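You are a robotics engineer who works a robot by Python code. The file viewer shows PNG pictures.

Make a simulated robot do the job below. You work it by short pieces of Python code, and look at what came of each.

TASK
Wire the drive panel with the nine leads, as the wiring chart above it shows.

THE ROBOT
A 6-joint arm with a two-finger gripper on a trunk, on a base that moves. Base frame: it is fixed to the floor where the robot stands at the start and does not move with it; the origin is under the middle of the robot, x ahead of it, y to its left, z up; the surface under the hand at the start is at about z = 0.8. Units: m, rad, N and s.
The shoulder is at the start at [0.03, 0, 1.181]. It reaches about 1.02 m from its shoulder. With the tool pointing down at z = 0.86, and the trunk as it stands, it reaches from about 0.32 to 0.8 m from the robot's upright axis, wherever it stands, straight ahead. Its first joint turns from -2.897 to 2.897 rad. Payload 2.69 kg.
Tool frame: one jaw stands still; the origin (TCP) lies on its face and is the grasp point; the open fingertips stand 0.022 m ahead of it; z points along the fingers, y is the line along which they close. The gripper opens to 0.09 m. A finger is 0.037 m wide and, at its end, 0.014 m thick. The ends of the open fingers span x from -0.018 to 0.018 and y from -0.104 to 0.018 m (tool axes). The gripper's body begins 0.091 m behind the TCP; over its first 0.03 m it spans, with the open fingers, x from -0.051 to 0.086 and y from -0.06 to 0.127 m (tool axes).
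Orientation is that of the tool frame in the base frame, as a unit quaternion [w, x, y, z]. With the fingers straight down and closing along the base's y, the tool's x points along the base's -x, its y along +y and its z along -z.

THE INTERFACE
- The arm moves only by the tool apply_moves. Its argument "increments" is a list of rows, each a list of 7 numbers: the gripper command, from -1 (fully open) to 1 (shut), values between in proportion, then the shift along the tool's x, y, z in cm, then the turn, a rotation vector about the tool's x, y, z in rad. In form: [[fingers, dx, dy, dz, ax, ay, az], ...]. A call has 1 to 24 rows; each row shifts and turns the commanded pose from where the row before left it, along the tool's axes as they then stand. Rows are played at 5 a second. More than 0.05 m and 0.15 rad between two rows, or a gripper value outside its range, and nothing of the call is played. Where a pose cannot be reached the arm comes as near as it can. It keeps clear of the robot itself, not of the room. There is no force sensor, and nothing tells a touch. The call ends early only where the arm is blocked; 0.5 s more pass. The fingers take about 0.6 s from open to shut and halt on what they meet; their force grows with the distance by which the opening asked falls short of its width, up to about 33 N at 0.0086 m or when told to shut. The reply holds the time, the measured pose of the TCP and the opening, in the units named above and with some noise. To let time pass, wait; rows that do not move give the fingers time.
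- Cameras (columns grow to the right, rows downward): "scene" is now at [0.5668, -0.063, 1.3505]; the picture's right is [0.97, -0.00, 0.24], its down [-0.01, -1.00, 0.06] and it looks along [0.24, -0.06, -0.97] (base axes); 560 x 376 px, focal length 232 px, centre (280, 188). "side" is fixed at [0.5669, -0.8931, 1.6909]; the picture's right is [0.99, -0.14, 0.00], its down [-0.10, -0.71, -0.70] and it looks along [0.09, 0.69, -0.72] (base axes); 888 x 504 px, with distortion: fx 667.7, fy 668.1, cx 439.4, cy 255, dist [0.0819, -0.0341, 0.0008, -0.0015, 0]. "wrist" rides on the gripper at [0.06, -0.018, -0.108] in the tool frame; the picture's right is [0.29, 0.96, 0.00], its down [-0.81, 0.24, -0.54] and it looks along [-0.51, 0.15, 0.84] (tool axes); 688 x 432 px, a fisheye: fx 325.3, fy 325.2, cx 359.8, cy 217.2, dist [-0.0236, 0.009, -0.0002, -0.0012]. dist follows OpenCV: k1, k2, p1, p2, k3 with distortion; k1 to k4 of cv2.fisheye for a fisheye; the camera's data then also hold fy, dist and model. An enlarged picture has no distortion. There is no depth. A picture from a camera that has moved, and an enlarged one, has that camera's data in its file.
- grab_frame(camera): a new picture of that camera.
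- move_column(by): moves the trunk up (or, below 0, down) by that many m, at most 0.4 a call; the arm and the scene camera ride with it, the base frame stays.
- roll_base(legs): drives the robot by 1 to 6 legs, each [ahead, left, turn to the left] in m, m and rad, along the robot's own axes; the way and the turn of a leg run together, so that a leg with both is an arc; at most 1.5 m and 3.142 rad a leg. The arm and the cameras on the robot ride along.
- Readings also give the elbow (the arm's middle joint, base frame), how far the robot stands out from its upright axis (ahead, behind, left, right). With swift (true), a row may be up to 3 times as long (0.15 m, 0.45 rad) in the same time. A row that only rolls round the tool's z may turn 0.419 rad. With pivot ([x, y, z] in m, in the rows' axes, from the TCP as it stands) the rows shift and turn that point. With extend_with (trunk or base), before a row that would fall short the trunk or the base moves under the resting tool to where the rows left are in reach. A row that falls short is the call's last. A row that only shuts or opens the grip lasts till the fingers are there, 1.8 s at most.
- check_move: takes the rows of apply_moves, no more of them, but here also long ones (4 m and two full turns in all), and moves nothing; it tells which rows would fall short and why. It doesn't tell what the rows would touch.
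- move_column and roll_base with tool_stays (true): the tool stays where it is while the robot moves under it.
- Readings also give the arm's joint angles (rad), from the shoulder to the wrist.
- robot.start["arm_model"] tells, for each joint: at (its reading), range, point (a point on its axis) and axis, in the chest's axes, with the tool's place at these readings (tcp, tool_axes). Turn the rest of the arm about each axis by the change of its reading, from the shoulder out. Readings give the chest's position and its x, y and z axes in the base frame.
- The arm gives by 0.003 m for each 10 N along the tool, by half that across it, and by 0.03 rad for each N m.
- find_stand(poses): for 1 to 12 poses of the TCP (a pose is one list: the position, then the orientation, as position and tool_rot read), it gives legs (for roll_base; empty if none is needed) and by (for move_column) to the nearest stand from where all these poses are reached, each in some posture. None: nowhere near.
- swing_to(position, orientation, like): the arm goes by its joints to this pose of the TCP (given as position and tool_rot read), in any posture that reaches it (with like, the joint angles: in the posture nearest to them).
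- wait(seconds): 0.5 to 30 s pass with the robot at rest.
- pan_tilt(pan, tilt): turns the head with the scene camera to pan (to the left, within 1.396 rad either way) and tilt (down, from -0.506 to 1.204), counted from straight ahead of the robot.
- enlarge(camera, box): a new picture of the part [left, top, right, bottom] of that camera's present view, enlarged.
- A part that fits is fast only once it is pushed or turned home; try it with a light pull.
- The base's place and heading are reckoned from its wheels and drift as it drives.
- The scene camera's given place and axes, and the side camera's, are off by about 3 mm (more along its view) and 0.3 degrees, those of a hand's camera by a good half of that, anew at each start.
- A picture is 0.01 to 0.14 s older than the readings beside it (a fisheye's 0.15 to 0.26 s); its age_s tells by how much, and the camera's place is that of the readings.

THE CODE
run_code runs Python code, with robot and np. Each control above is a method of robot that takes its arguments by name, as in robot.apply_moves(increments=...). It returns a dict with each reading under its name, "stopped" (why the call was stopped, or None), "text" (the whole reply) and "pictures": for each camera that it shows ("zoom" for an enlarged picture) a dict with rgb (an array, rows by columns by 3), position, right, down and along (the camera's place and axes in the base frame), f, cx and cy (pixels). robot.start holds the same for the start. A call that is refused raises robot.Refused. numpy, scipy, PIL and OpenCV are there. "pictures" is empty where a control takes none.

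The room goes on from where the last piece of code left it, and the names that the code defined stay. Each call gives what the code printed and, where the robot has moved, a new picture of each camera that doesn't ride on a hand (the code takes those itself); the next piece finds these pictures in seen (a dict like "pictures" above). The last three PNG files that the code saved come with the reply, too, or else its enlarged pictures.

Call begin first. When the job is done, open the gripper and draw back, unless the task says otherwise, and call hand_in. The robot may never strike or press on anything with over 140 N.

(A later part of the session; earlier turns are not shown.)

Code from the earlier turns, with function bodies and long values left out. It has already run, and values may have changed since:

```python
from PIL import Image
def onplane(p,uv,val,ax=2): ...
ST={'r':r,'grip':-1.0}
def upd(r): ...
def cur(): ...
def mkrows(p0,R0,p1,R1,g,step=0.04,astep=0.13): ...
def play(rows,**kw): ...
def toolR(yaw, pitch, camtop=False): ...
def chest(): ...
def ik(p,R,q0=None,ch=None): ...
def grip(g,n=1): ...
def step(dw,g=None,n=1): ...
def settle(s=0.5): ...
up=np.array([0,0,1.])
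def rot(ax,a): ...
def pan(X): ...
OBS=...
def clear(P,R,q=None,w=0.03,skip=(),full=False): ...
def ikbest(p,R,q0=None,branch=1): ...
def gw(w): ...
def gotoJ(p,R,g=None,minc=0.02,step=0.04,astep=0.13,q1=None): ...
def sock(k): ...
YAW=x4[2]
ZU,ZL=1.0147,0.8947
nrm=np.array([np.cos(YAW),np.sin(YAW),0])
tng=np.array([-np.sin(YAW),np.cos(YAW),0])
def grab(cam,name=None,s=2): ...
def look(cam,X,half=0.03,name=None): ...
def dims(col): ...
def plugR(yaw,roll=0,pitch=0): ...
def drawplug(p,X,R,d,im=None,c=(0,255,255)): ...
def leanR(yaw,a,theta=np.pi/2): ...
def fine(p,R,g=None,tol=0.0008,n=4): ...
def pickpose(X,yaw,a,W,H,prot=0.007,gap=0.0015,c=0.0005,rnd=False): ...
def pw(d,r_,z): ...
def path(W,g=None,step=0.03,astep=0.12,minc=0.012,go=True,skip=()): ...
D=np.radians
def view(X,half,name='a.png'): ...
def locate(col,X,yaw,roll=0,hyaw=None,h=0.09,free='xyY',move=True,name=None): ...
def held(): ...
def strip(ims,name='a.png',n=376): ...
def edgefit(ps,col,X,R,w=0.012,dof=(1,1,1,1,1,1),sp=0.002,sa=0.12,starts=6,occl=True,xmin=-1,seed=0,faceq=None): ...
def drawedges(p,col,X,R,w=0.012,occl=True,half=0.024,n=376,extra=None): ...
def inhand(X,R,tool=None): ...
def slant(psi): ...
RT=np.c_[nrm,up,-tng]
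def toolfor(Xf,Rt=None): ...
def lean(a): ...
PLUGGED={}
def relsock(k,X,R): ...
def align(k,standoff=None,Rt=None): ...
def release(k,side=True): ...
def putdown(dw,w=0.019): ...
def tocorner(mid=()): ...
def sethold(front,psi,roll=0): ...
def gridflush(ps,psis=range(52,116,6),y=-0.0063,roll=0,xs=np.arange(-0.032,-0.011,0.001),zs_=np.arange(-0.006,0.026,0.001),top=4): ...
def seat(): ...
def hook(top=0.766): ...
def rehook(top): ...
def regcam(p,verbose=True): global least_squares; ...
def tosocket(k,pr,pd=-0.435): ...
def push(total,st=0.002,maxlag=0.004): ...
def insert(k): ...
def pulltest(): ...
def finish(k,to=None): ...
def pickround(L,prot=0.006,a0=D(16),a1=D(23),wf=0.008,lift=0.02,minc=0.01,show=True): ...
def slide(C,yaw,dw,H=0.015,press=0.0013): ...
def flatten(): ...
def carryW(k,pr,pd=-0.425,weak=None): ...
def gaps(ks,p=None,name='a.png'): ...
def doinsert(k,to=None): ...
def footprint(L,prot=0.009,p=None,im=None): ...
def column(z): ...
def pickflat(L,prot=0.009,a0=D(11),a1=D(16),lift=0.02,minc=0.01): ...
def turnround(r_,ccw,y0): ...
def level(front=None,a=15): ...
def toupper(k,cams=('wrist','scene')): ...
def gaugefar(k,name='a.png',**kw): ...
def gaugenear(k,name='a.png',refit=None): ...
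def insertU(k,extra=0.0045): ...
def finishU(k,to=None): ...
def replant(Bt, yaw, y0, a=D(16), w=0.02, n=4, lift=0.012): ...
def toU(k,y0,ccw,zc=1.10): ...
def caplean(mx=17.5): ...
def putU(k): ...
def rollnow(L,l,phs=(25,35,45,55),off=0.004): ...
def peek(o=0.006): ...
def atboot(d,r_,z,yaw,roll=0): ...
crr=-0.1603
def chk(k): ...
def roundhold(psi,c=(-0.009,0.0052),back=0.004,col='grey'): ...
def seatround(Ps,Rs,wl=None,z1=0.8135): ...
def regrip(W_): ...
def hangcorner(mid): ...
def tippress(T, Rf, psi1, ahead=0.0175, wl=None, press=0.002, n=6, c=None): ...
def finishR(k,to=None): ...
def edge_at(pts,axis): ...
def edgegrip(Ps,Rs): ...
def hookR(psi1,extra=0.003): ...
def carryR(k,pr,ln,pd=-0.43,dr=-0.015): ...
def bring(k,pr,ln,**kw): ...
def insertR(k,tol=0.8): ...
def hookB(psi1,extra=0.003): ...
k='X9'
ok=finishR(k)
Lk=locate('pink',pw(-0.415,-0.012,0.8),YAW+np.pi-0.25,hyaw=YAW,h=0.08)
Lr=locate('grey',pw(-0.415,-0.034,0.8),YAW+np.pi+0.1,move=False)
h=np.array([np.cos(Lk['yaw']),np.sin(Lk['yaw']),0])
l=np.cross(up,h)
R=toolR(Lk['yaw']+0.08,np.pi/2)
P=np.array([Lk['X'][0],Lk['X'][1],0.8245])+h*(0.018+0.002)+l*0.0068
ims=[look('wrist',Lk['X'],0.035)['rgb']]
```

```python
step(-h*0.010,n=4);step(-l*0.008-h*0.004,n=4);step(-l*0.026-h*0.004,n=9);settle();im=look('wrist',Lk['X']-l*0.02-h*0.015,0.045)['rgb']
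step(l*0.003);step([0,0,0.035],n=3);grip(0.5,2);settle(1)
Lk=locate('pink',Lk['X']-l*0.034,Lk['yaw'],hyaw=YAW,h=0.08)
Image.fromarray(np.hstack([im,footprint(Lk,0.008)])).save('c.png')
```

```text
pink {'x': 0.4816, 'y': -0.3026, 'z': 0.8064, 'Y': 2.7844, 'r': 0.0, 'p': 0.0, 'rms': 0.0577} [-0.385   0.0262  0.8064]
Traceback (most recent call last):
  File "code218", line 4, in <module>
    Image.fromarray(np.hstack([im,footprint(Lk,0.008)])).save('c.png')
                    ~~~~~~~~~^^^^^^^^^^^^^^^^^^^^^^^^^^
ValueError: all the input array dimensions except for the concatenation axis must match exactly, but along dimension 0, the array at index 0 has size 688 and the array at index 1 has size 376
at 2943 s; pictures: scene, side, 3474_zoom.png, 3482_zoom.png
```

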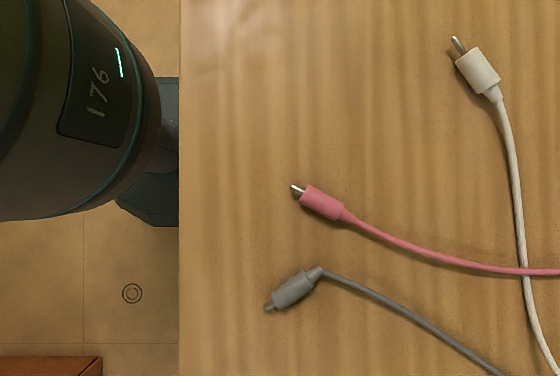

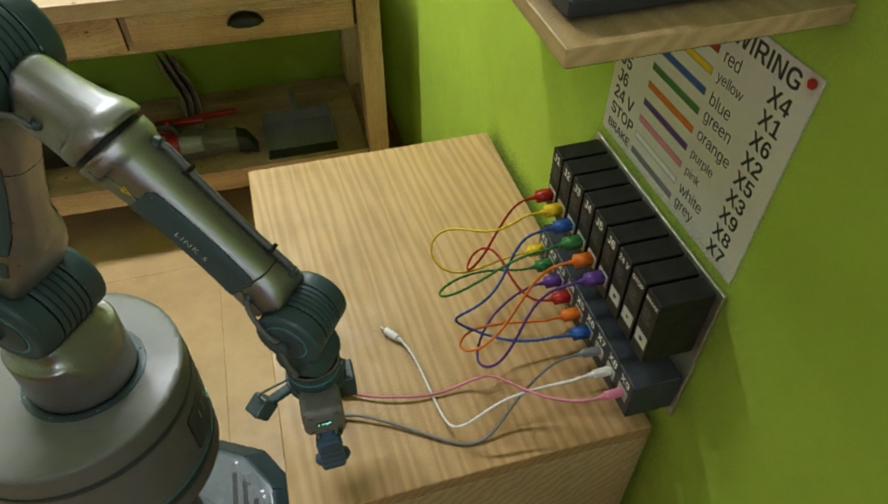

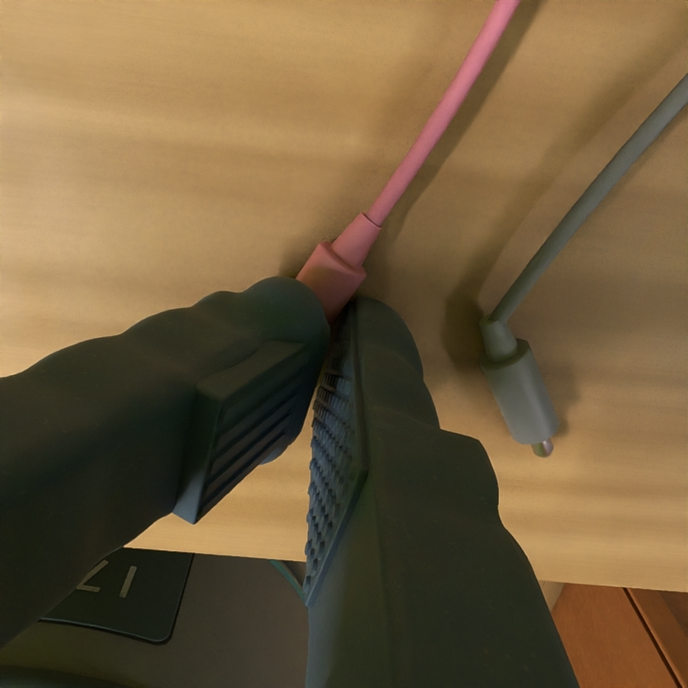

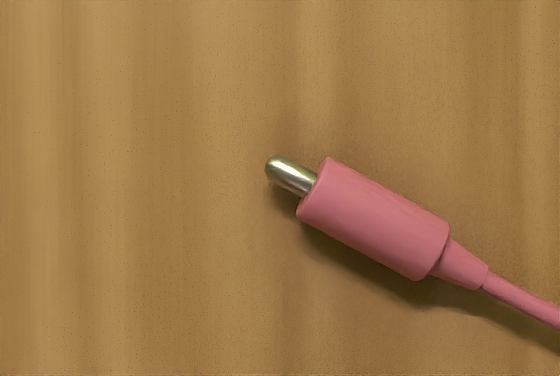

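```python
upd(robot.pan_tilt(pan=-0.45,tilt=0.55));ch=chest()
for kk in('24V','STOP','BRAKE'):
    for psi in(90,84):
        ST['hold']=dict(col='grey');sethold([-0.028,-0.006,0.007+0.02/np.tan(D(psi))],D(psi));out=[]
        for ln in(75,83,90,97):
            P,R=toolfor(sock(kk),lean(D(ln)));best=None
            for zc in(1.15,1.2,1.25,1.3):
                ch2=(np.array([ch[0][0],ch[0][1],zc]),)+tuple(ch[1:])
                q,e=ik(P,R,np.array([0.4,1.1,0,0.7,0.1,1.3,-0.4]),ch2)
                if e<3e-4 and (best is None or q[3]>best[0]): best=(q[3],q[5],zc)
            c=clear(P,R,None,0.013)
            out.append(f'{ln}:'+('--' if best is None else f'e{best[0]:.2f} w{best[1]:.2f} z{best[2]}')+f' c{c[1]*1000:.0f}{c[0][0][:4]}')
        print(kk,psi,' | '.join(out))
ST['hold']=None;upd(robot.pan_tilt(pan=0,tilt=0))
for yw in(3.0,3.15,3.28):
    R=leanR(yw,D(21));print(yw,ik(pw(-0.40,-0.145,0.82),R,np.array([0.5,0.3,0,2.3,-0.6,0.5,-2.7])))
```

```text
24V 90 75:e0.60 w1.37 z1.25 c-2body | 83:e0.73 w1.24 z1.25 c6body | 90:e0.82 w1.16 z1.25 c2head | 97:e0.88 w1.09 z1.25 c-8head
24V 84 75:e0.84 w1.16 z1.25 c8body | 83:e0.93 w1.04 z1.25 c9fixe | 90:e1.00 w0.96 z1.25 c6head | 97:e1.05 w0.90 z1.25 c-4head
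STOP 90 75:e0.31 w1.52 z1.25 c4body | 83:e0.59 w1.32 z1.25 c10tip | 90:e0.71 w1.21 z1.25 c2head | 97:e0.80 w1.13 z1.25 c-8head
STOP 84 75:e0.71 w1.23 z1.25 c9fixe | 83:e0.83 w1.10 z1.25 c9fixe | 90:e0.91 w1.01 z1.25 c6head | 97:e0.98 w0.93 z1.25 c-4head
BRAKE 90 75:-- c10tip | 83:e0.25 w1.50 z1.25 c10tip | 90:e0.55 w1.29 z1.25 c2head | 97:e0.69 w1.18 z1.25 c-8head
BRAKE 84 75:e0.50 w1.35 z1.25 c9fixe | 83:e0.69 w1.18 z1.25 c9fixe | 90:e0.81 w1.06 z1.25 c6head | 97:e0.90 w0.97 z1.25 c-4head
3.0 (array([ 0.5349,  0.4235,  0.    ,  2.1882, -0.7234,  0.5516, -2.7736]), np.float64(2.0248859330631865e-12))
3.15 (array([ 0.545 ,  0.4044,  0.    ,  2.2246, -0.7807,  0.4845, -2.8676]), np.float64(6.862580348012267e-10))
3.28 (array([ 0.5578,  0.389 ,  0.    ,  2.2538, -0.8275,  0.4252, -2.9545]), np.float64(1.2668038426467824e-10))
at 2945 s; pictures: scene, side
```

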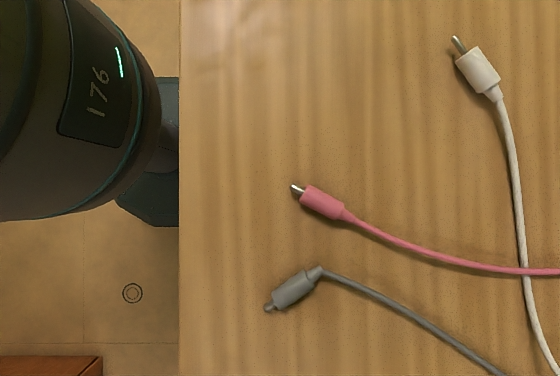

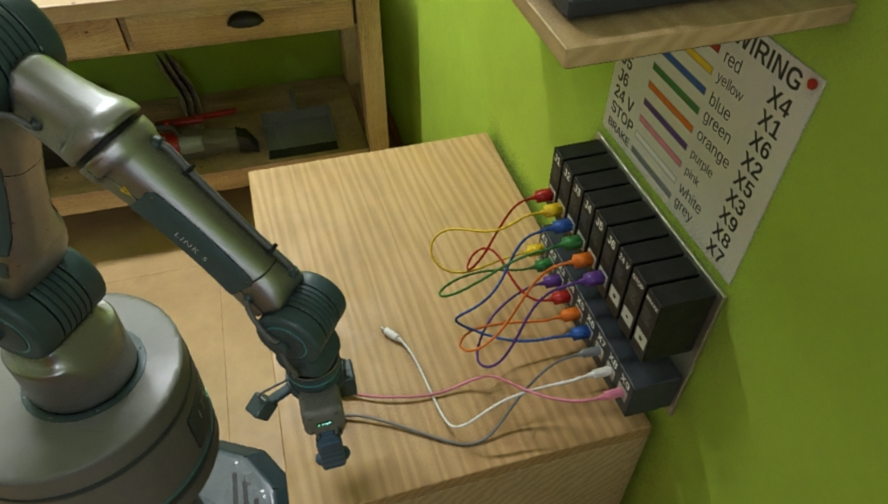

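```python
def toedge(L,boot,yaw=3.2,mid=(),prot=0.002):
    ims=pickround(L,prot=prot,wf=0.0075,lift=0.02,show=False)
    if ST['r']['opening']<0.0085: strip(ims);raise Exception('not held')
    P,R=cur();z0=P[2]-0.02;X=held()[0];h0=np.array([np.cos(L['yaw']),np.sin(L['yaw']),0]);B0=X-0.035*h0;W=[]
    for b,yw in list(mid)+[(boot,yaw)]:
        M=rot(up,yw-L['yaw']);W.append((pw(b[0],b[1],B0[2])+M@(P-B0),M@R))
    print(path(W,go=False));path(W,step=0.008,astep=0.07,minc=0.004);settle(2);print(ST['r']['opening'])
    P,R=cur();step([0,0,0.8195-P[2]],n=5);settle();X=held()[0]
    grip(gw(0.017),2);settle(1.5);ims.append(look('wrist',X,0.03)['rgb']);ST['hold']=None
    step(-R[:,2]*0.012+R[:,1]*0.001,n=2);step(-R[:,2]*0.02,n=2);step([0,0,0.03],n=2);settle(1)
    L2=locate(L['col'],X,yaw,hyaw=YAW-np.pi/2,h=0.08);strip(ims+[L2['im']]);return L2
Lk=toedge(Lk,(-0.398,-0.128),3.2,mid=[((-0.375,-0.06),3.0)])
```

```text
err [0.0004 0.0005 0.0006] [-0.0006  0.0013  0.0019] opening 0.0097 0.0097 0.0097
(array([ 0.5123,  0.3236,  0.    ,  2.2989, -0.8417,  0.4899, -2.8379]), (('fixed', 'table'), 0.0192), np.float64(0.4899470999537719))
0.0097
pink {'x': 0.462, 'y': -0.4599, 'z': 0.8064, 'Y': 3.2902, 'r': 0.0, 'p': 0.0, 'rms': 0.0828} [-0.4263 -0.1268  0.8064]
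at 2985 s; pictures: scene, side, a.png
```

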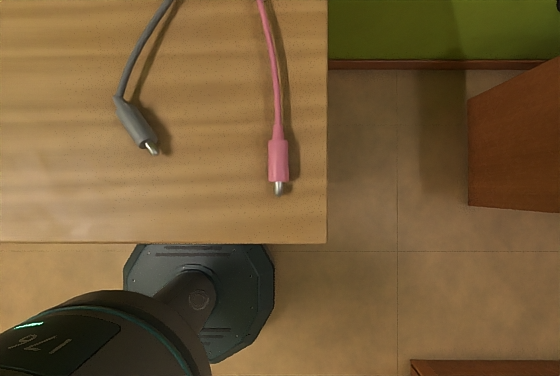

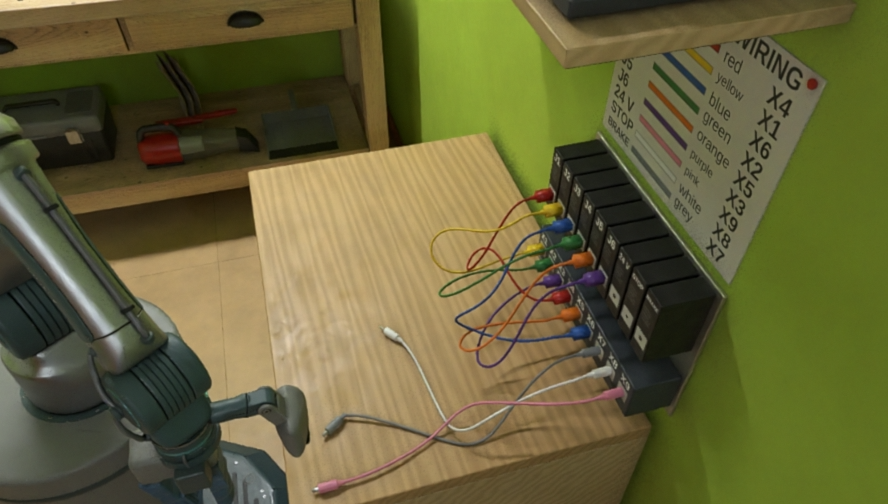

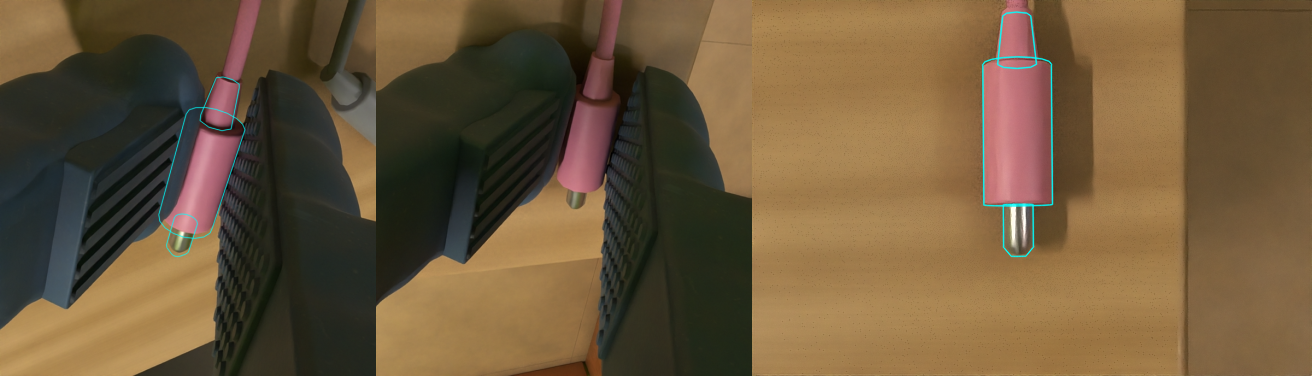

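```python
def deeppick(L,front=-0.027,th=85):
    W_=dims(L['col'])['W'];Q=pan(L['X'])[0];Rv=toolR(YAW-np.pi,np.pi/2);w0=Q[1]-crr+W_/2+0.011
    zc=lambda w:-0.083+np.sqrt(0.0926**2-(0.041-w)**2)
    P=pw(Q[0]+0.012,crr-0.0018,0.8+0.0095+zc(w0))
    print(ikbest(P,Rv));gotoJ(P+[0,0,0.04],Rv,gw(w0),minc=0.005);e=fine(P+[0,0,0.014],Rv,n=4,tol=0.0005);step([0,0,-0.014],n=4);settle();print(e,cur()[0]-P)
    zp=P[2]
    for w in np.linspace(w0,W_+0.0025,int((w0-W_)/0.0045)+1)[1:]:
        z=0.8+0.0095+zc(w);ST['grip']=gw(w);step([0,0,z-zp]);zp=z;step([0,0,0])
    settle(1);ST['hold']=dict(col=L['col']);sethold([-0.012,-W_/2,0.008],D(90));ims=[look('wrist',held()[0]+Rv[:,0]*0.01,0.03)['rgb']]
    print(ST['r']['opening'],np.round(pan(cur()[0])[0]-[0,crr,0.8],4));return ims
ims=deeppick(Lk);strip(ims)
```

```text
[ 0.7615  0.4444  0.      2.0892 -0.0022  0.6087  2.3764]
[ 0.0008  0.0009 -0.0014] [-0.0014  0.0002  0.0014]
0.0153 [-0.4169 -0.0025  0.017 ]
at 3004 s; pictures: scene, side, a.png
```

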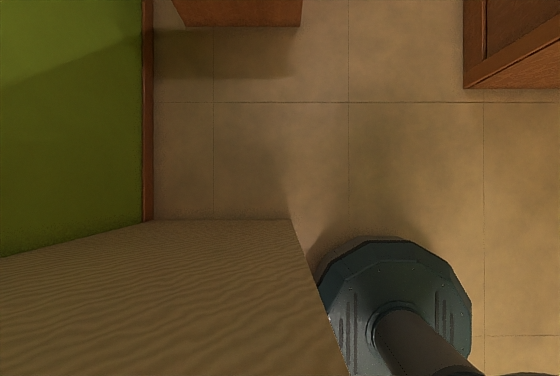

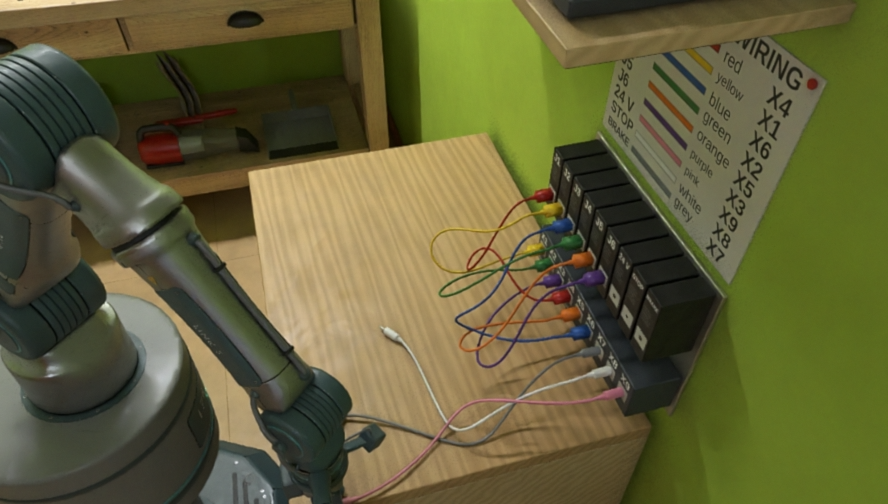

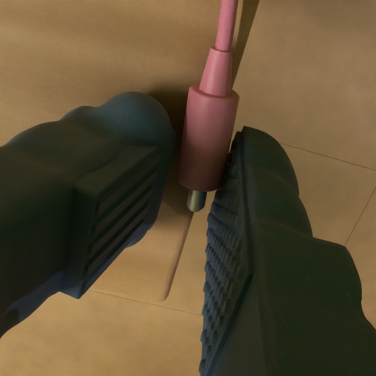

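```python
def caged(col,x0=(-0.022,-0.014,-0.006,0.002)):
    P,Q=cur();W_=dims(col)['W'];X=P+Q@[-0.002,-W_/2,0];X[2]=0.8+W_/2;p=look('wrist',X,0.035);best=None
    for x in x0:
        X=P+Q@[x,-W_/2-0.001,0];X[2]=0.8+W_/2
        X,R,s=edgefit([p],col,X,plugR(np.arctan2(-Q[1,0],-Q[0,0])),ST['r']['opening'],dof=(1,1,0,0,0,1),starts=6,sp=0.004,sa=0.12)
        if best is None or s>best[2]: best=(X,R,s)
    X,R,s=best;print(inhand(X,R),round(s,3),'front',np.round(pan(X)[0]-[0,crr,0.8],4),'rear',np.round(pan(X-R[:,0]*0.026)[0]-[0,crr,0.8],4))
    ST['hold'].update(X=Q.T@(X-P),R=Q.T@R);return drawedges(p,col,X,R,ST['r']['opening'],half=0.035)
strip([caged('pink')])
```

```text
{'front': array([ 0.8, -5.9, 10.7]), 'psi': np.float64(89.8), 'skew': np.float64(6.6), 'roll': np.float64(-0.1)} 0.655 front [-0.4161  0.0034  0.0063] rear [-0.3903  0.0063  0.0063]
at 3004 s; pictures: a.png
```

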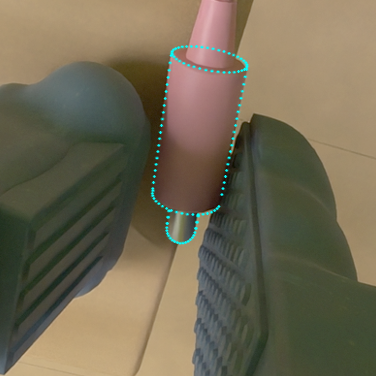

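```python
def shiftgrip(front=-0.0275,th=85):
    col=ST['hold']['col'];W_=dims(col)['W'];X=held()[0];R=toolR(YAW-np.pi,D(th))
    grip(gw(0.0195),2);P=pw(pan(X)[0,0]-front,crr-0.0018,0.8175)
    P0,R0=cur();play(mkrows(P0,R0,P,R,ST['grip'],0.004,0.03));settle(1)
    ims=[caged(col,(-0.034,-0.027,-0.02))];dx=ST['hold']['X'][0]-front
    e=(cur()[0]-P)@tng
    if abs(dx)>0.003 or abs(e)>0.001: step(nrm*(dx if abs(dx)>0.003 else 0)-tng*e*0.8,n=3);settle()
    grip(gw(W_+0.0015),2);step([0,0,0.8128-cur()[0][2]],n=3);settle();z=cur()[0][2]
    o1=grip(gw(W_-0.004),2)['opening'];o2=grip(1,2)['opening'];step([0,0,0.02]+nrm*0.004,n=3);settle(1);print('z',z,o1,o2,ST['r']['opening'])
    sethold([front,-W_/2+0.0004,0.009],D(th));upd(robot.pan_tilt(pan=-0.45,tilt=0.55))
    return ims+gridflush([look(c,held()[0],0.03) for c in('wrist','scene')],psis=range(74,100,6),top=3,y=-W_/2+0.0003,xs=np.arange(-0.036,-0.016,0.001))
strip(shiftgrip())
```

```text
{'front': array([-21.3,  -7.7,  11.2]), 'psi': np.float64(85.4), 'skew': np.float64(7.3), 'roll': np.float64(0.0)} 0.637 front [-0.4107  0.005   0.0063] rear [-0.3849  0.0083  0.0063]
z 0.8144 0.0116 0.0111 0.0111
in hand {'front': array([-27.6,  -5.8,  11.7]), 'psi': np.float64(85.1), 'skew': np.float64(-2.6), 'roll': np.float64(0.0)} score 0.618
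at 3016 s; pictures: scene, side, a.png
```

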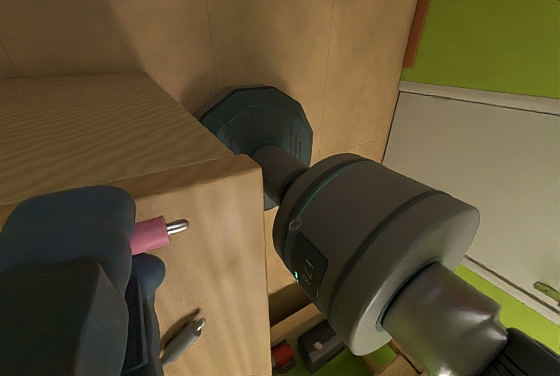

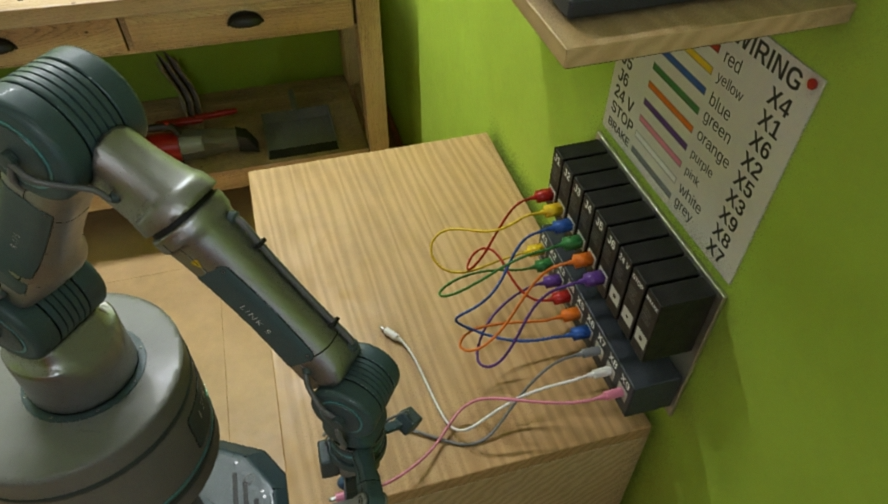

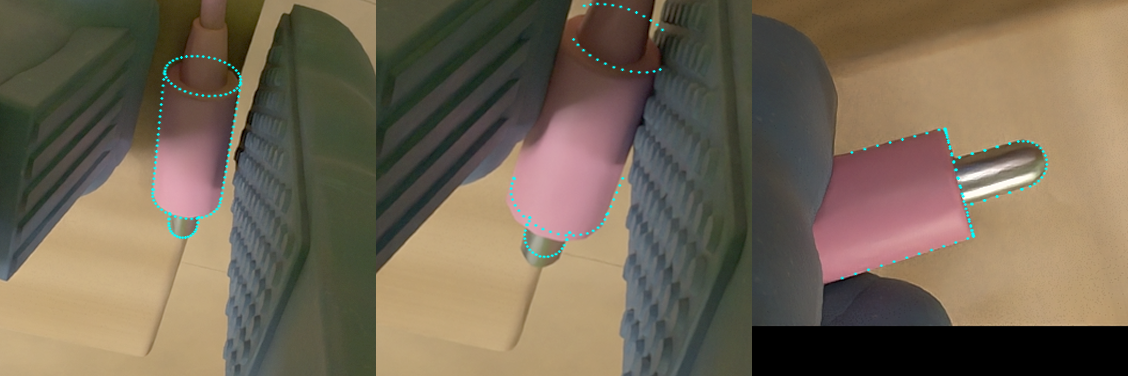

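```python
def toUR(k,ln=85,zc=1.24):
    r_=pan(sock(k))[0,1];flatten();Rk=lean(D(ln));X=pan(held()[0])[0];L90=lean(D(90));rr=min(r_-0.02,-0.12)
    W=[toolfor(pw(X[0]+0.03,-0.15,0.90),rot(up,-np.pi+0.25)@L90),toolfor(pw(-0.30,-0.17,1.0),rot(up,-np.pi/2)@L90),toolfor(pw(-0.21,rr,1.05),Rk)]
    print(path(W,go=False));path(W,step=0.014,astep=0.1);column(zc);settle(1)
    l_=dims(ST['hold']['col'])['l'];W=[toolfor(pw(-0.10,r_-0.008,ZU+0.015),Rk),toolfor(sock(k)-nrm*(0.034+l_),Rk)];print(path(W,go=False));path(W,step=0.012);settle(1)
    ims=gaugefar(k,starts=12,sp=0.0015,sa=0.05);P,R=toolfor(sock(k),Rk);q=ikbest(P,R);print(q,clear(P,R,q,0.012,full=True));return ims
k='24V';ims=toUR(k)
```

```text
(array([ 0.535 ,  0.3912,  0.    ,  1.4353,  0.1227,  1.288 , -0.5695]), (('fixed', 'table'), 0.0371), np.float64(0.827223010759602))
(array([ 0.3518,  0.973 ,  0.    ,  1.1824,  0.1375,  0.94  , -0.4322]), (('fore', 'shelf'), 0.0234), np.float64(0.7624023106275261))
reg wrist 139 [ 0.3 -0.4 -0.1 -0.6  1.8 -1.8] med 0.1
reg scene 159 [-0.  -0.7 -0.8  0.4 -0.1  1.5] med 0.07
hand {'front': array([-28.8,  -4.2,  11.3]), 'psi': np.float64(85.6), 'skew': np.float64(-1.4), 'roll': np.float64(0.0)} score 0.69
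24V {'tip': [-34.9, 2.3, 0.3], 'front': [-44.4, 2.5, 0.3], 'yaw': -1.1, 'pitch': 0.4}
[ 0.3361  1.0981  0.      0.9255  0.1247  1.0768 -0.4188] [(('fixed', 'mods'), 0.0101), (('tip', 'mods'), 0.0104), (('mov', 'mods'), 0.012), (('heel', 'mods'), 0.0134), (('head', 'mods'), 0.0136), (('body', 'mods'), 0.0137)]
at 3035 s; pictures: scene, side, a.png
```

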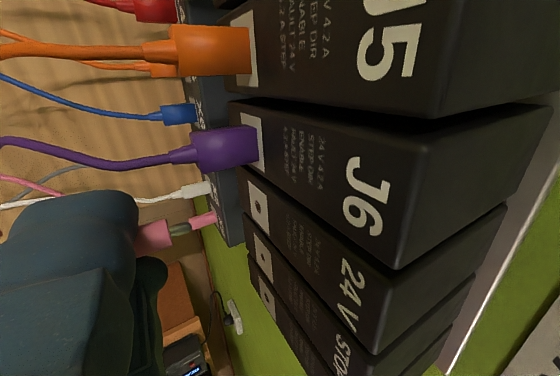

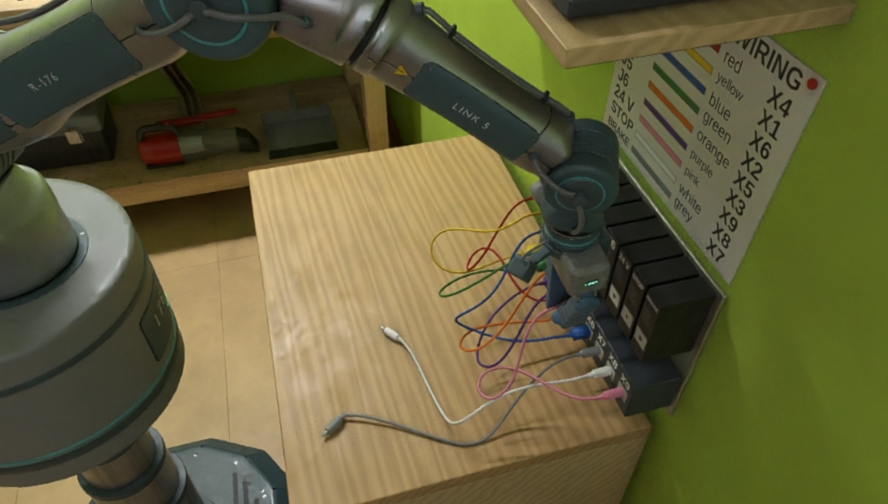

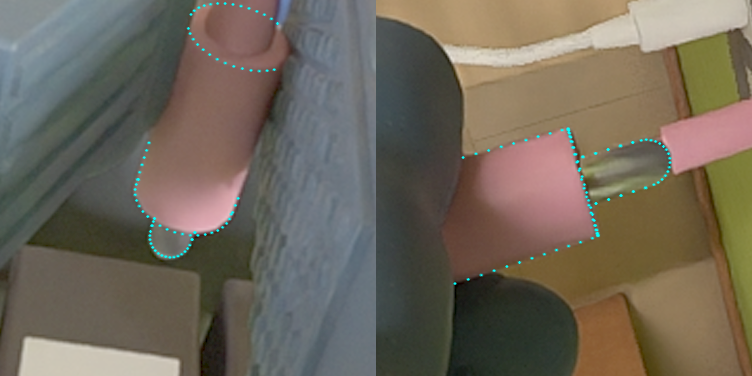

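```python
def putUR(k,tol=0.9):
    l=dims(ST['hold']['col'])['l']
    align(k,0.028);ims=gaugefar(k,name=None,starts=3,sp=0.001,sa=0.03)
    for so in(0.007,0.003,0.0025,0.0025):
        align(k,so);im=gaugenear(k,None);t=relsock(k,*ST['meas'])['tip']
        if so<0.004 and np.hypot(t[1],t[2])<tol: break
    ims+=im
    if np.hypot(t[1],t[2])>1.4: strip(ims);print('not aligned');return
    ST['ref']=(cur()[0],t[0]/1000)
    push(-t[0]/1000+l*0.55,maxlag=0.0042)
    if ST['got']>0.0018: push(l+0.0048-ST['ref'][1],maxlag=0.0065)
    ims+=gaugenear(k,None,refit=(1,0,0,0,0,0));strip(ims,n=300)
putUR(k)
```

```text
reg wrist 130 [-0.3 -0.3 -0.4 -0.5  0.3 -1.9] med 0.1
reg scene 133 [-0.1 -0.7 -0.6  0.9 -0.5  1.1] med 0.07
hand {'front': array([-27.7,  -5.6,  10.8]), 'psi': np.float64(85.9), 'skew': np.float64(-1.3), 'roll': np.float64(0.0)} score 0.686
24V {'tip': [-28.3, -0.1, 0.6], 'front': [-37.8, -0.1, 0.5], 'yaw': 0.0, 'pitch': 0.3}
reg wrist 67 [-0.1  0.2 -0.4  0.3 -1.3 -0.8] med 0.03
24V {'tip': [-7.0, -1.1, 0.0], 'front': [-16.5, -1.1, -0.0], 'yaw': -0.1, 'pitch': 0.3}
reg wrist 79 [-1.  -0.7 -0.5  1.6 -0.7 -0.4] med 0.05
24V {'tip': [-3.1, -0.1, -0.4], 'front': [-12.6, -0.1, -0.3], 'yaw': -0.1, 'pitch': -0.4}
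-1.4>-1.9 0.2>-1.5 1.9>0.5 3.6>2.6 5.2>4.6 | lat -1.6 z 0.1 open 0.0111
7.0>3.4 8.9>5.9 10.7>9.2 12.5>9.3 14.3>9.4 | lat -1.7 z 1.4 open 0.0111
reg wrist 87 [-0.1 -0.7 -0.5  2.6 -0.1  0. ] med 0.06
24V {'tip': [9.8, 0.0, -0.4], 'front': [0.3, 0.1, -0.2], 'yaw': -0.2, 'pitch': -0.8}
at 3049 s; pictures: scene, side, a.png
```

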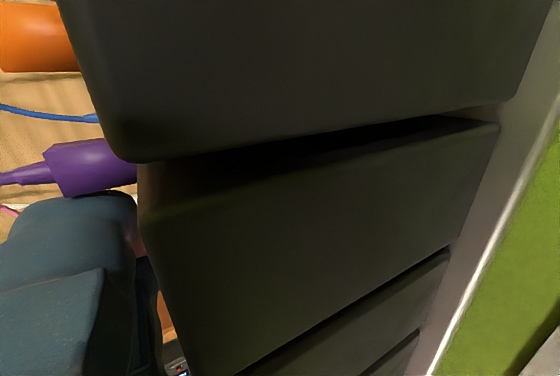

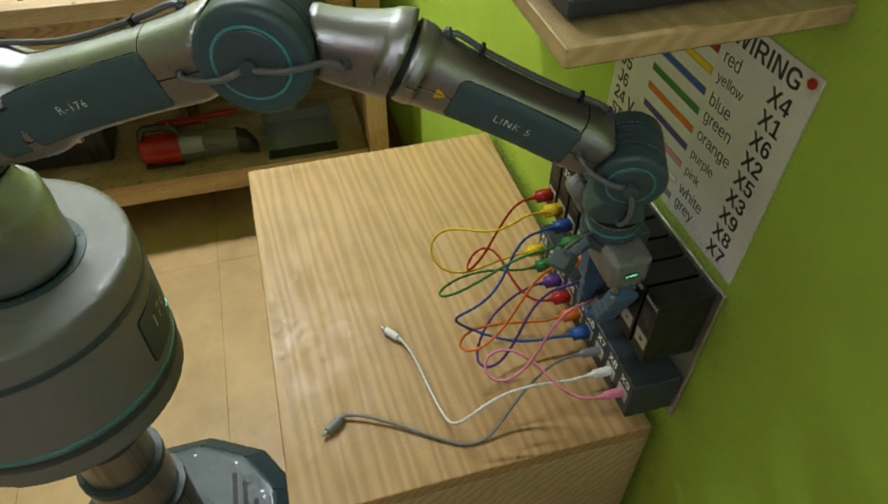

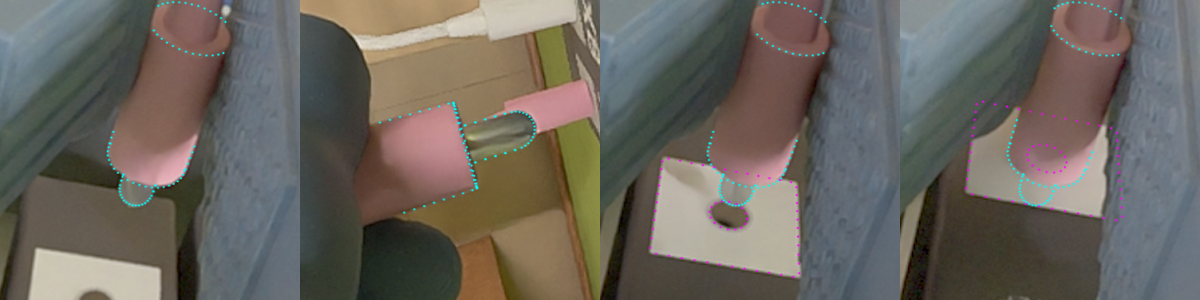

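```python
def finishUR(k):
    P,Q=cur();W=[(P+up*0.026-nrm*0.008,Q),(P+up*0.032-nrm*0.05,Q)]
    print(path(W,go=False,skip=('fixed','tip','mov','heel','head','body')))
    if pulltest()>0.0012: print('LOOSE?');return False
    PLUGGED[k]=(sock(k),RT);grip(gw(0.0185),2);ST['hold']=None
    step(-nrm*0.002+tng*0.001);step(up*0.026-nrm*0.006,n=4);upd(robot.pan_tilt(pan=0,tilt=0.55));step(up*0.006-nrm*0.042,n=4);settle()
    column(1.12);upd(robot.pan_tilt(pan=0,tilt=0))
    path([(pw(-0.14,-0.11,1.075),toolR(YAW,np.pi/2)),(pw(-0.32,-0.08,1.07),toolR(YAW,np.pi/2))],0.5);settle();return True
P,Q=cur();c=path([(P+up*0.026-nrm*0.008,Q),(P+up*0.032-nrm*0.05,Q)],go=False,skip=('fixed','tip','mov','heel','head','body'))[1];print(c)
if c[1]>0.008:
    ok=finishUR(k)
    if ok: ims=gaps(['J6','24V']);p=grab('scene','b.png')
```

```text
(('fore', 'shelf'), 0.0021)
at 3049 s; pictures: none, as the robot has not moved
```

```python
print(cur())
```

```text
(array([ 0.8478, -0.3466,  1.0253]), array([[-0.9864, -0.1577,  0.0467],
       [-0.1528,  0.9838,  0.0938],
       [-0.0608,  0.0854, -0.9945]]))
at 3049 s; pictures: none, as the robot has not moved
```

```python
print(ST['r']['joint angles'],ST['r']['chest position'],ST['r']['elbow'])
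give=pulltest()
```

```text
[0.33, 1.107, 0.0, 0.904, 0.113, 1.103, -0.401] [0.0843, -0.2286, 1.2398] [0.4856, -0.3015, 1.3862]
12.5>9.4 10.7>9.4 9.0>9.3 7.2>9.2 | lat -1.6 z 1.1 open 0.0111
9.8>9.2 12.4>9.3 | lat -1.7 z 1.2 open 0.0111
9.7>9.3 | lat -1.7 z 1.1 open 0.0111
give 0.2
at 3056 s; pictures: scene, side
```

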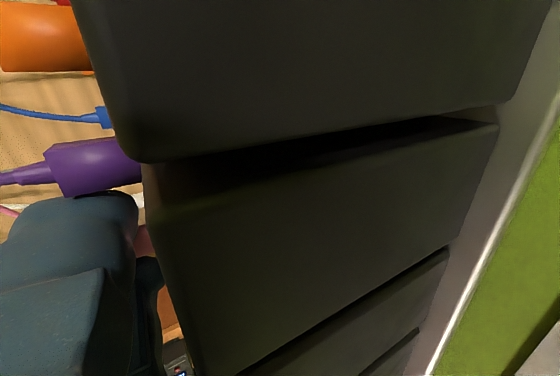

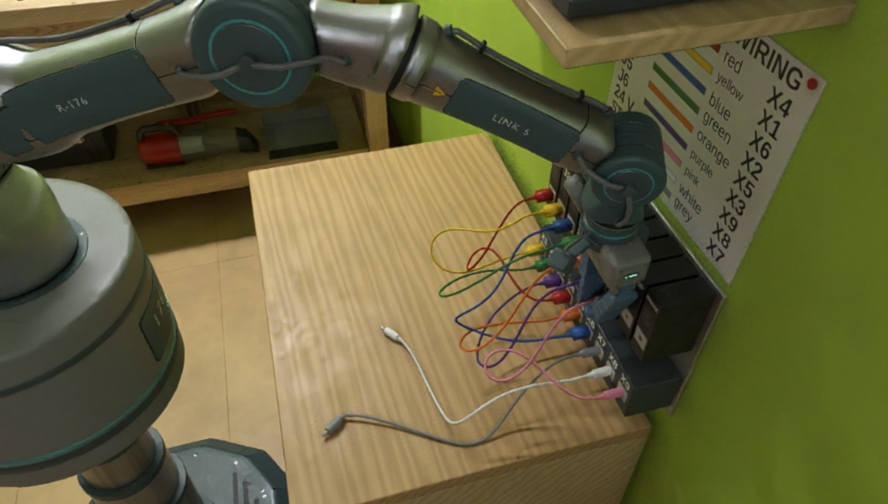

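```python
k='24V'
PLUGGED[k]=(sock(k),RT);grip(gw(0.0185),2);ST['hold']=None
step(-nrm*0.002+tng*0.001);settle()
P,Q=cur();q=np.array(ST['r']['joint angles'])
ch0=chest();print(ch0)
```

```text
(array([ 0.0873, -0.2293,  1.2393]), array([[ 0.991 , -0.1335,  0.0043],
       [ 0.1335,  0.991 , -0.0007],
       [-0.0041,  0.0013,  1.    ]]))
at 3058 s; pictures: scene, side
```

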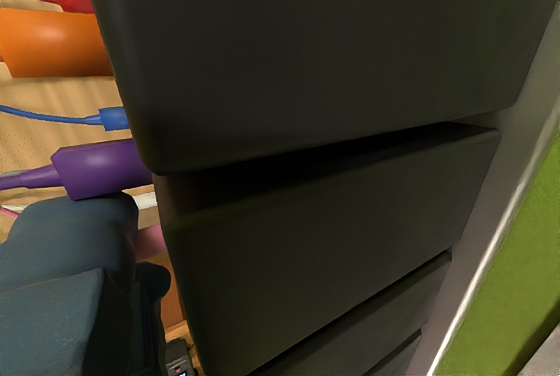

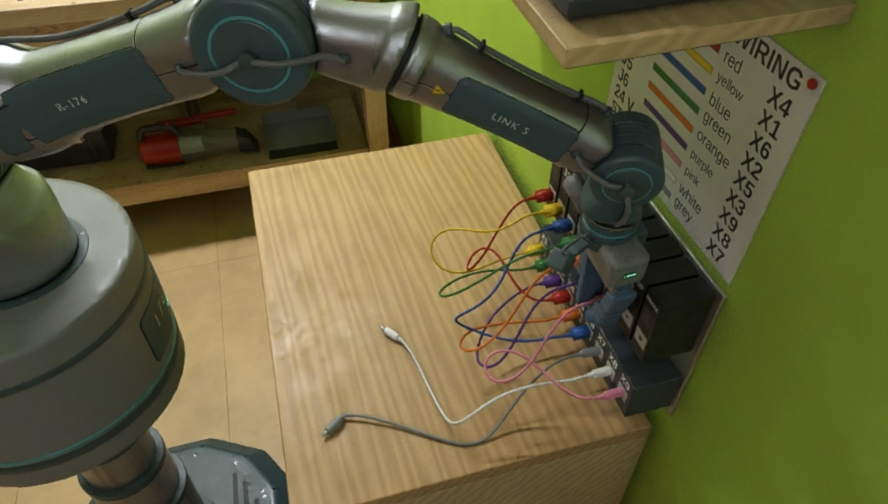

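```python
import copy
def simcol(z,fn):
    old=ST['r'];r=dict(old);cp=list(old['chest position']);cp[2]=z;r['chest position']=cp;ST['r']=r
    try:
        P,R=cur();q,e=ik(P,R);r['joint angles']=list(q);return e,fn()
    except Exception as ex: return 'ERR',str(ex)
    finally: ST['r']=old
SK=('fixed','tip','mov','heel','head','body')
P,Q=cur()
for z in(1.24,1.2,1.18,1.16,1.12):
    W=[(P+up*0.026-nrm*0.006,Q),(P+up*0.032-nrm*0.05,Q)]
    print(z,simcol(z,lambda:(clear(P,Q,np.array(ST['r']['joint angles']),0.02,SK),path(W,go=False,skip=SK))))
print(OBS)
```

```text
1.24 (np.float64(2.8720504301032823e-13), ((('dark', 'mods'), 0.0177), (array([ 0.3553,  0.9145,  0.    ,  1.2085,  0.1252,  0.9879, -0.4472]), (('fore', 'shelf'), 0.0023), np.float64(0.9878944358593961))))
1.2 (np.float64(7.676452725464827e-13), ((('dark', 'mods'), 0.0177), (array([ 0.3553,  0.8674,  0.    ,  1.186 ,  0.12  ,  1.0569, -0.4372]), (('fore', 'shelf'), 0.0122), np.float64(1.0569257579462519))))
1.18 (np.float64(8.560993569905125e-11), ((('dark', 'mods'), 0.0177), (array([ 0.3553,  0.8465,  0.    ,  1.1699,  0.1176,  1.0937, -0.4323]), (('fore', 'shelf'), 0.0175), np.float64(1.0936851099976344))))
1.16 (np.float64(3.4511467963262976e-09), ((('dark', 'mods'), 0.0177), (array([ 0.3553,  0.8275,  0.    ,  1.1504,  0.1154,  1.132 , -0.4273]), (('fore', 'shelf'), 0.023), np.float64(1.131953344845425))))
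1.12 (np.float64(1.790118492405162e-11), ((('dark', 'mods'), 0.0177), (array([ 0.3553,  0.7955,  0.    ,  1.1006,  0.1115,  1.2132, -0.4172]), (('dark', 'mods'), 0.0307), np.float64(1.2131846116408658))))
{'table': ([np.float64(-0.46737899572442615), -0.1603, 0.0], [0.075, np.float64(0.6104079868463607), 0.8]), 'wall': ([0.075, -2, 0], [1, 2, 3]), 'low': ([0, -0.165, 0.869], [0.08, 0.163, 0.936]), 'mods': ([0, -0.163, 0.989], [0.08, 0.163, 1.099]), 'plate': ([0.066, -0.176, 0.85], [0.08, 0.176, 1.115]), 'shelf': ([-0.18, -0.17, 1.41], [0.08, 1.2, 1.7]), 'brk': ([-0.1, 0.13, 1.385], [0.08, 0.18, 1.45])}
at 3058 s; pictures: none, as the robot has not moved
```

```python
def leaveUR():
    step(up*0.010-nrm*0.002,n=2);settle();P0=cur()[0];column(1.16);print('drift',(cur()[0]-P0)*1000)
    P,Q=cur();W=[(P+up*0.016-nrm*0.004,Q),(P+up*0.022-nrm*0.046,Q)];print(path(W,go=False,skip=SK))
    step(up*0.016-nrm*0.004,n=3);upd(robot.pan_tilt(pan=0,tilt=0.55));step(up*0.006-nrm*0.042,n=4);settle()
    column(1.12);upd(robot.pan_tilt(pan=0,tilt=0))
    path([(pw(-0.14,-0.11,1.075),toolR(YAW,np.pi/2)),(pw(-0.32,-0.08,1.07),toolR(YAW,np.pi/2))],0.5);settle()
def finishUR(k):
    if pulltest()>0.0012: print('LOOSE?');return False
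    PLUGGED[k]=(sock(k),RT);grip(gw(0.0185),2);ST['hold']=None
    step(-nrm*0.002+tng*0.001);leaveUR();return True
leaveUR()
print(gaps(['24V','J6']))
```

```text
drift [1.5 0.6 0.1]
(array([ 0.3523,  0.8413,  0.    ,  1.1287,  0.1149,  1.1394, -0.4233]), (('fore', 'shelf'), 0.0226), np.float64(1.1394280565409962))
depth of shoulder (mm) {'24V': -0.1, 'J6': -0.1}
[array([[[133, 111, 152],
        [133, 109, 151],
        [132, 108, 150],
        ...,
        [ 93,  88,  77],
        [ 93,  89,  75],
        [ 93,  89,  77]],

       [[134, 112, 153],
        [133, 111, 152],
        [133, 109, 151],
        ...,
        [ 93,  88,  77],
        [ 93,  88,  75],
        [ 93,  87,  75]],

       [[134, 113, 153],
        [133, 112, 153],
        [133, 112, 153],
        ...,
        [ 92,  87,  74],
        [ 93,  87,  75],
        [ 93,  87,  77]],

       ...,

       [[204, 204, 193],
        [206, 204, 193],
        [204, 202, 192],
        ...,
        [ 40,  38,  32],
        [ 38,  35,  29],
        [ 35,  32,  29]],

       [[204, 202, 192],
        [206, 204, 193],
        [208, 205, 195],
        ...,
        [ 43,  40,  35],
        [ 38,  35,  32],
        [ 32,  29,  29]],

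       [[202, 200, 189],
        [204, 203, 191],
        [206, 204, 194],
        ...,
        [ 38,  35,  32],
        [ 38,  35,  35],
        [ 35,  29,  29]]], shape=(260, 260, 3), dtype=uint8), array([[[203, 143,  73],
        [203, 143,  71],
        [202, 142,  71],
        ...,
        [ 95,  90,  77],
        [ 93,  88,  76],
        [ 92,  88,  76]],

       [[203, 144,  75],
        [203, 144,  73],
        [204, 144,  75],
        ...,
        [ 92,  88,  76],
        [ 93,  88,  76],
        [ 93,  88,  76]],

       [[204, 144,  73],
        [204, 144,  73],
        [205, 145,  76],
        ...,
        [ 93,  88,  77],
        [ 93,  88,  76],
        [ 92,  87,  76]],

       ...,

       [[109, 104,  95],
        [117, 112, 102],
        [131, 125, 115],
        ...,
        [ 28,  28,  28],
        [ 25,  25,  21],
        [ 21,  17,   0]],

       [[143, 137, 125],
        [156, 150, 137],
        [171, 166, 153],
        ...,
        [ 28,  28,  28],
        [ 21,  21,  11],
        [ 21,  17,   0]],

       [[179, 174, 160],
        [187, 182, 168],
        [194, 190, 175],
        ...,
        [ 21,  17,  17],
        [ 21,  17,  11],
        [ 28,  25,   0]]], shape=(260, 260, 3), dtype=uint8)]
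at 3071 s; pictures: scene, side, a.png
```

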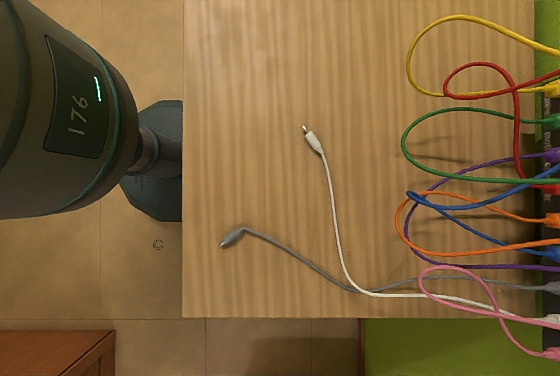

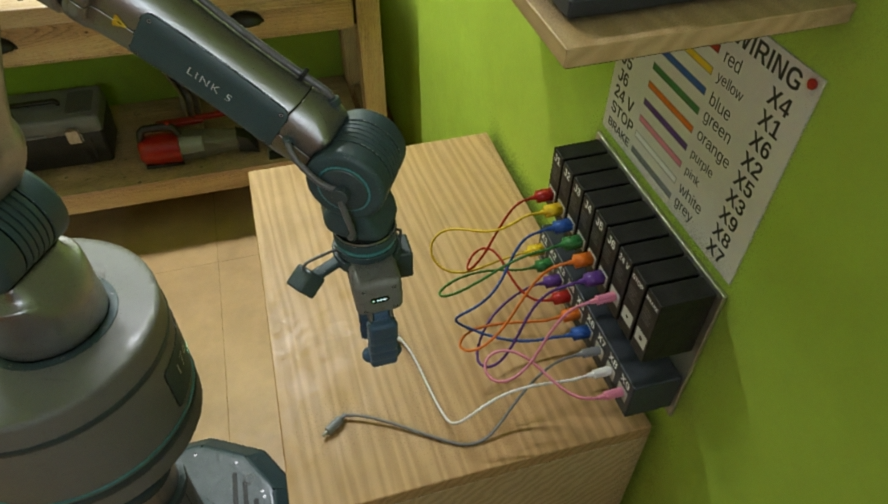

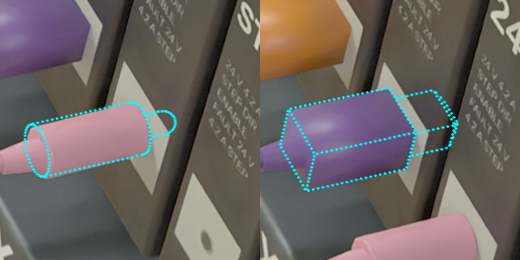

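```python
column(0.99)
L=locate('white',pw(-0.30,0.115,0.806),2.2,hyaw=YAW,h=0.08)
strip([L['im'],footprint(L,0.002)])
print(L['yaw'],ST['r']['joint angles'])
for yw in (L['yaw'],):
    P,R=pickpose(L['X'],yw,D(16),0.0125,0.0125,0.002,0.0012,0.0003,True);print(ikbest(P,R));print(pan(P),R)
```

```text
white {'x': 0.5627, 'y': -0.211, 'z': 0.8063, 'Y': 1.933, 'r': 0.0, 'p': 0.0, 'rms': 0.6027} [-0.292   0.1056  0.8063]
1.932960478975364 [0.337, 0.339, 0.0, 2.018, 0.003, 0.784, -0.347]
[ 0.1024  0.5539  0.      1.8899 -0.1089  0.9656 -1.8273]
[[-0.2909  0.0854  0.8214]] [[ 0.3543 -0.8989 -0.2578]
 [-0.9351 -0.3406 -0.0977]
 [-0.      0.2756 -0.9613]]
at 3077 s; pictures: scene, side, a.png
```

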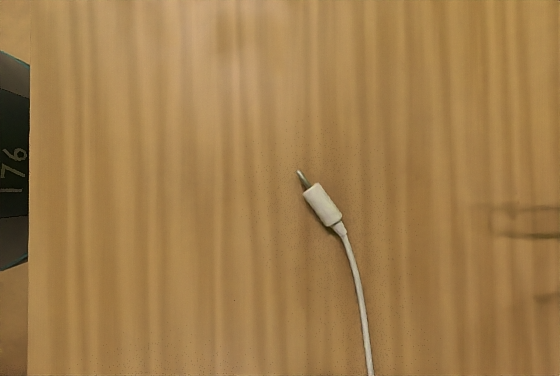

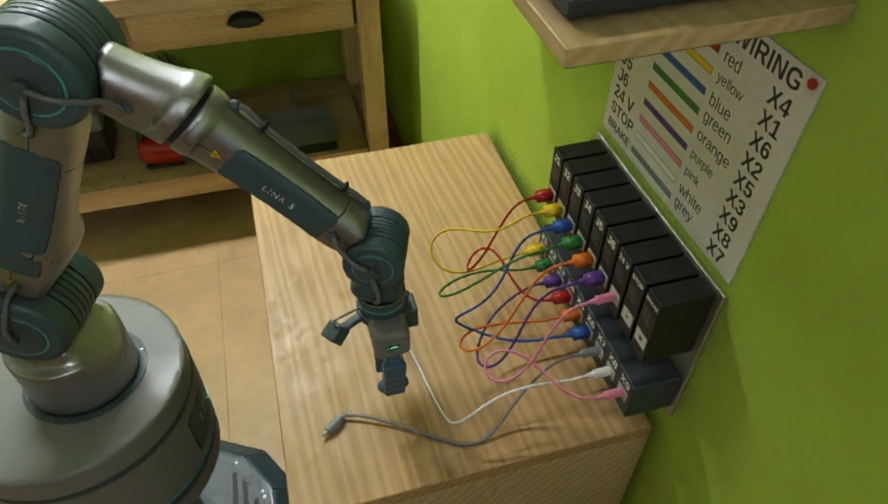

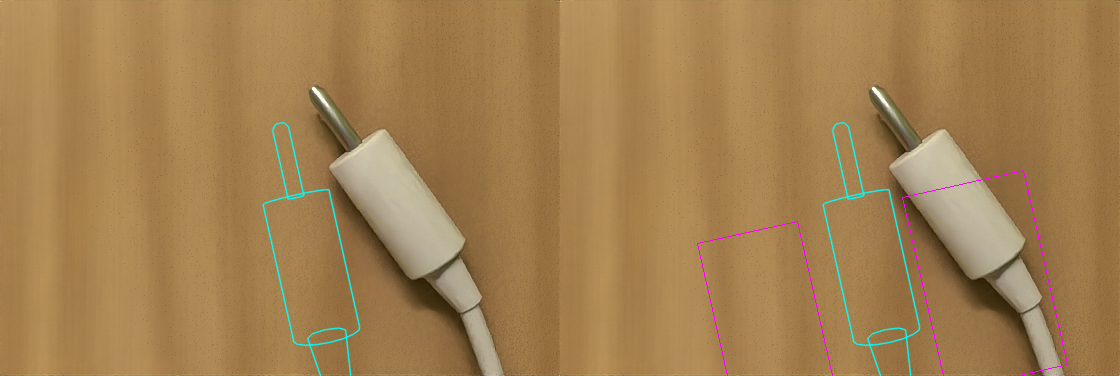

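```python
print(dims('white'),dims('grey'))
def relocate(L,f,r):
    p=L['p'];zc=0.8+dims(L['col'])['W']/2
    A=onplane(p,f,zc);B=onplane(p,r,zc);yaw=np.arctan2(*(A-B)[1::-1])%(2*np.pi)
    X,R,s=edgefit([p],L['col'],A,plugR(yaw),dof=(1,1,0,0,0,1),occl=False,starts=5,sp=0.002,sa=0.06)
    yaw=np.arctan2(R[1,0],R[0,0])%(2*np.pi);im=drawplug(p,X,R,dims(L['col']));print(pan(X)[0],yaw,s)
    return dict(L,X=X,yaw=yaw,im=im)
```

```text
{'L': 0.026, 'W': 0.0125, 'l': 0.014, 'w': 0.003} {'L': 0.026, 'W': 0.0127, 'l': 0.0095, 'w': 0.0055}
at 3077 s; pictures: none, as the robot has not moved
```

```python
L=relocate(L,(358,148),(440,262))
strip([L['im'],footprint(L,0.002)])
P,R=pickpose(L['X'],L['yaw'],D(16),0.0125,0.0125,0.002,0.0012,0.0003,True);print(ikbest(P,R))
print('tether',[np.hypot(b[0]+0.035,b[1]-pan(sock('X8'))[0,1]) for b in [(-0.33,-0.03),(-0.398,-0.128),(-0.36,-0.128)]],pan(sock('X8')),pan(sock('X7')))
```

```text
[-0.2811  0.1149  0.8063] 2.3519278026885484 0.6630750372544585
[ 0.0317  0.5625  0.      1.8732 -0.2164  0.9368 -2.101 ]
tether [np.float64(0.30513767384575774), np.float64(0.3635505466919284), np.float64(0.3256148031032987)] [[ 0.     -0.108   0.8947]] [[ 0.     -0.072   0.8947]]
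at 3077 s; pictures: a.png
```

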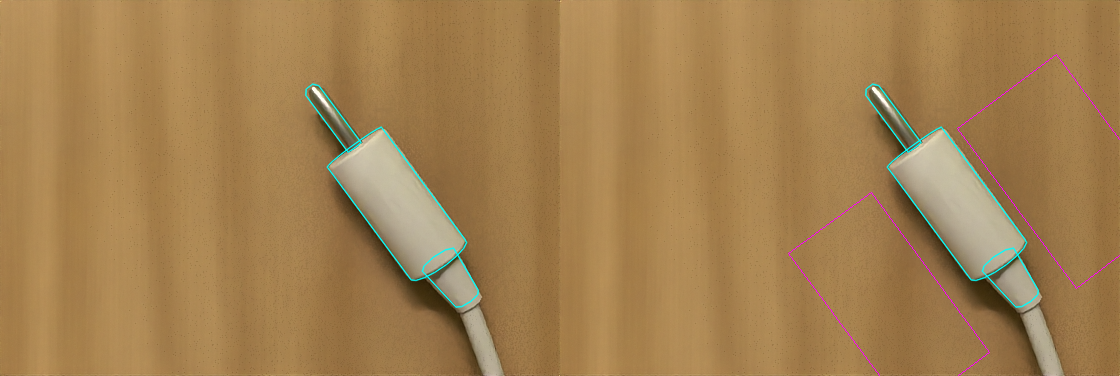

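```python
L2=toedge(L,(-0.398,-0.128),3.2,mid=[((-0.31,0.03),2.6),((-0.355,-0.07),2.95)],prot=0.002)
```

```text
err [0.0001 0.0015 0.0006] [ 0.0014  0.0009 -0.0001] opening 0.0096 0.0096 0.0096
(array([ 0.513 ,  0.3145,  0.    ,  2.2966, -0.8255,  0.5031, -2.8444]), (('fixed', 'table'), 0.0187), np.float64(0.5030815737180506))
0.0096
white {'x': 0.4652, 'y': -0.4519, 'z': 0.8063, 'Y': 3.3835, 'r': 0.0, 'p': 0.0, 'rms': 0.1132} [-0.422  -0.1193  0.8063]
at 3121 s; pictures: scene, side, a.png
```

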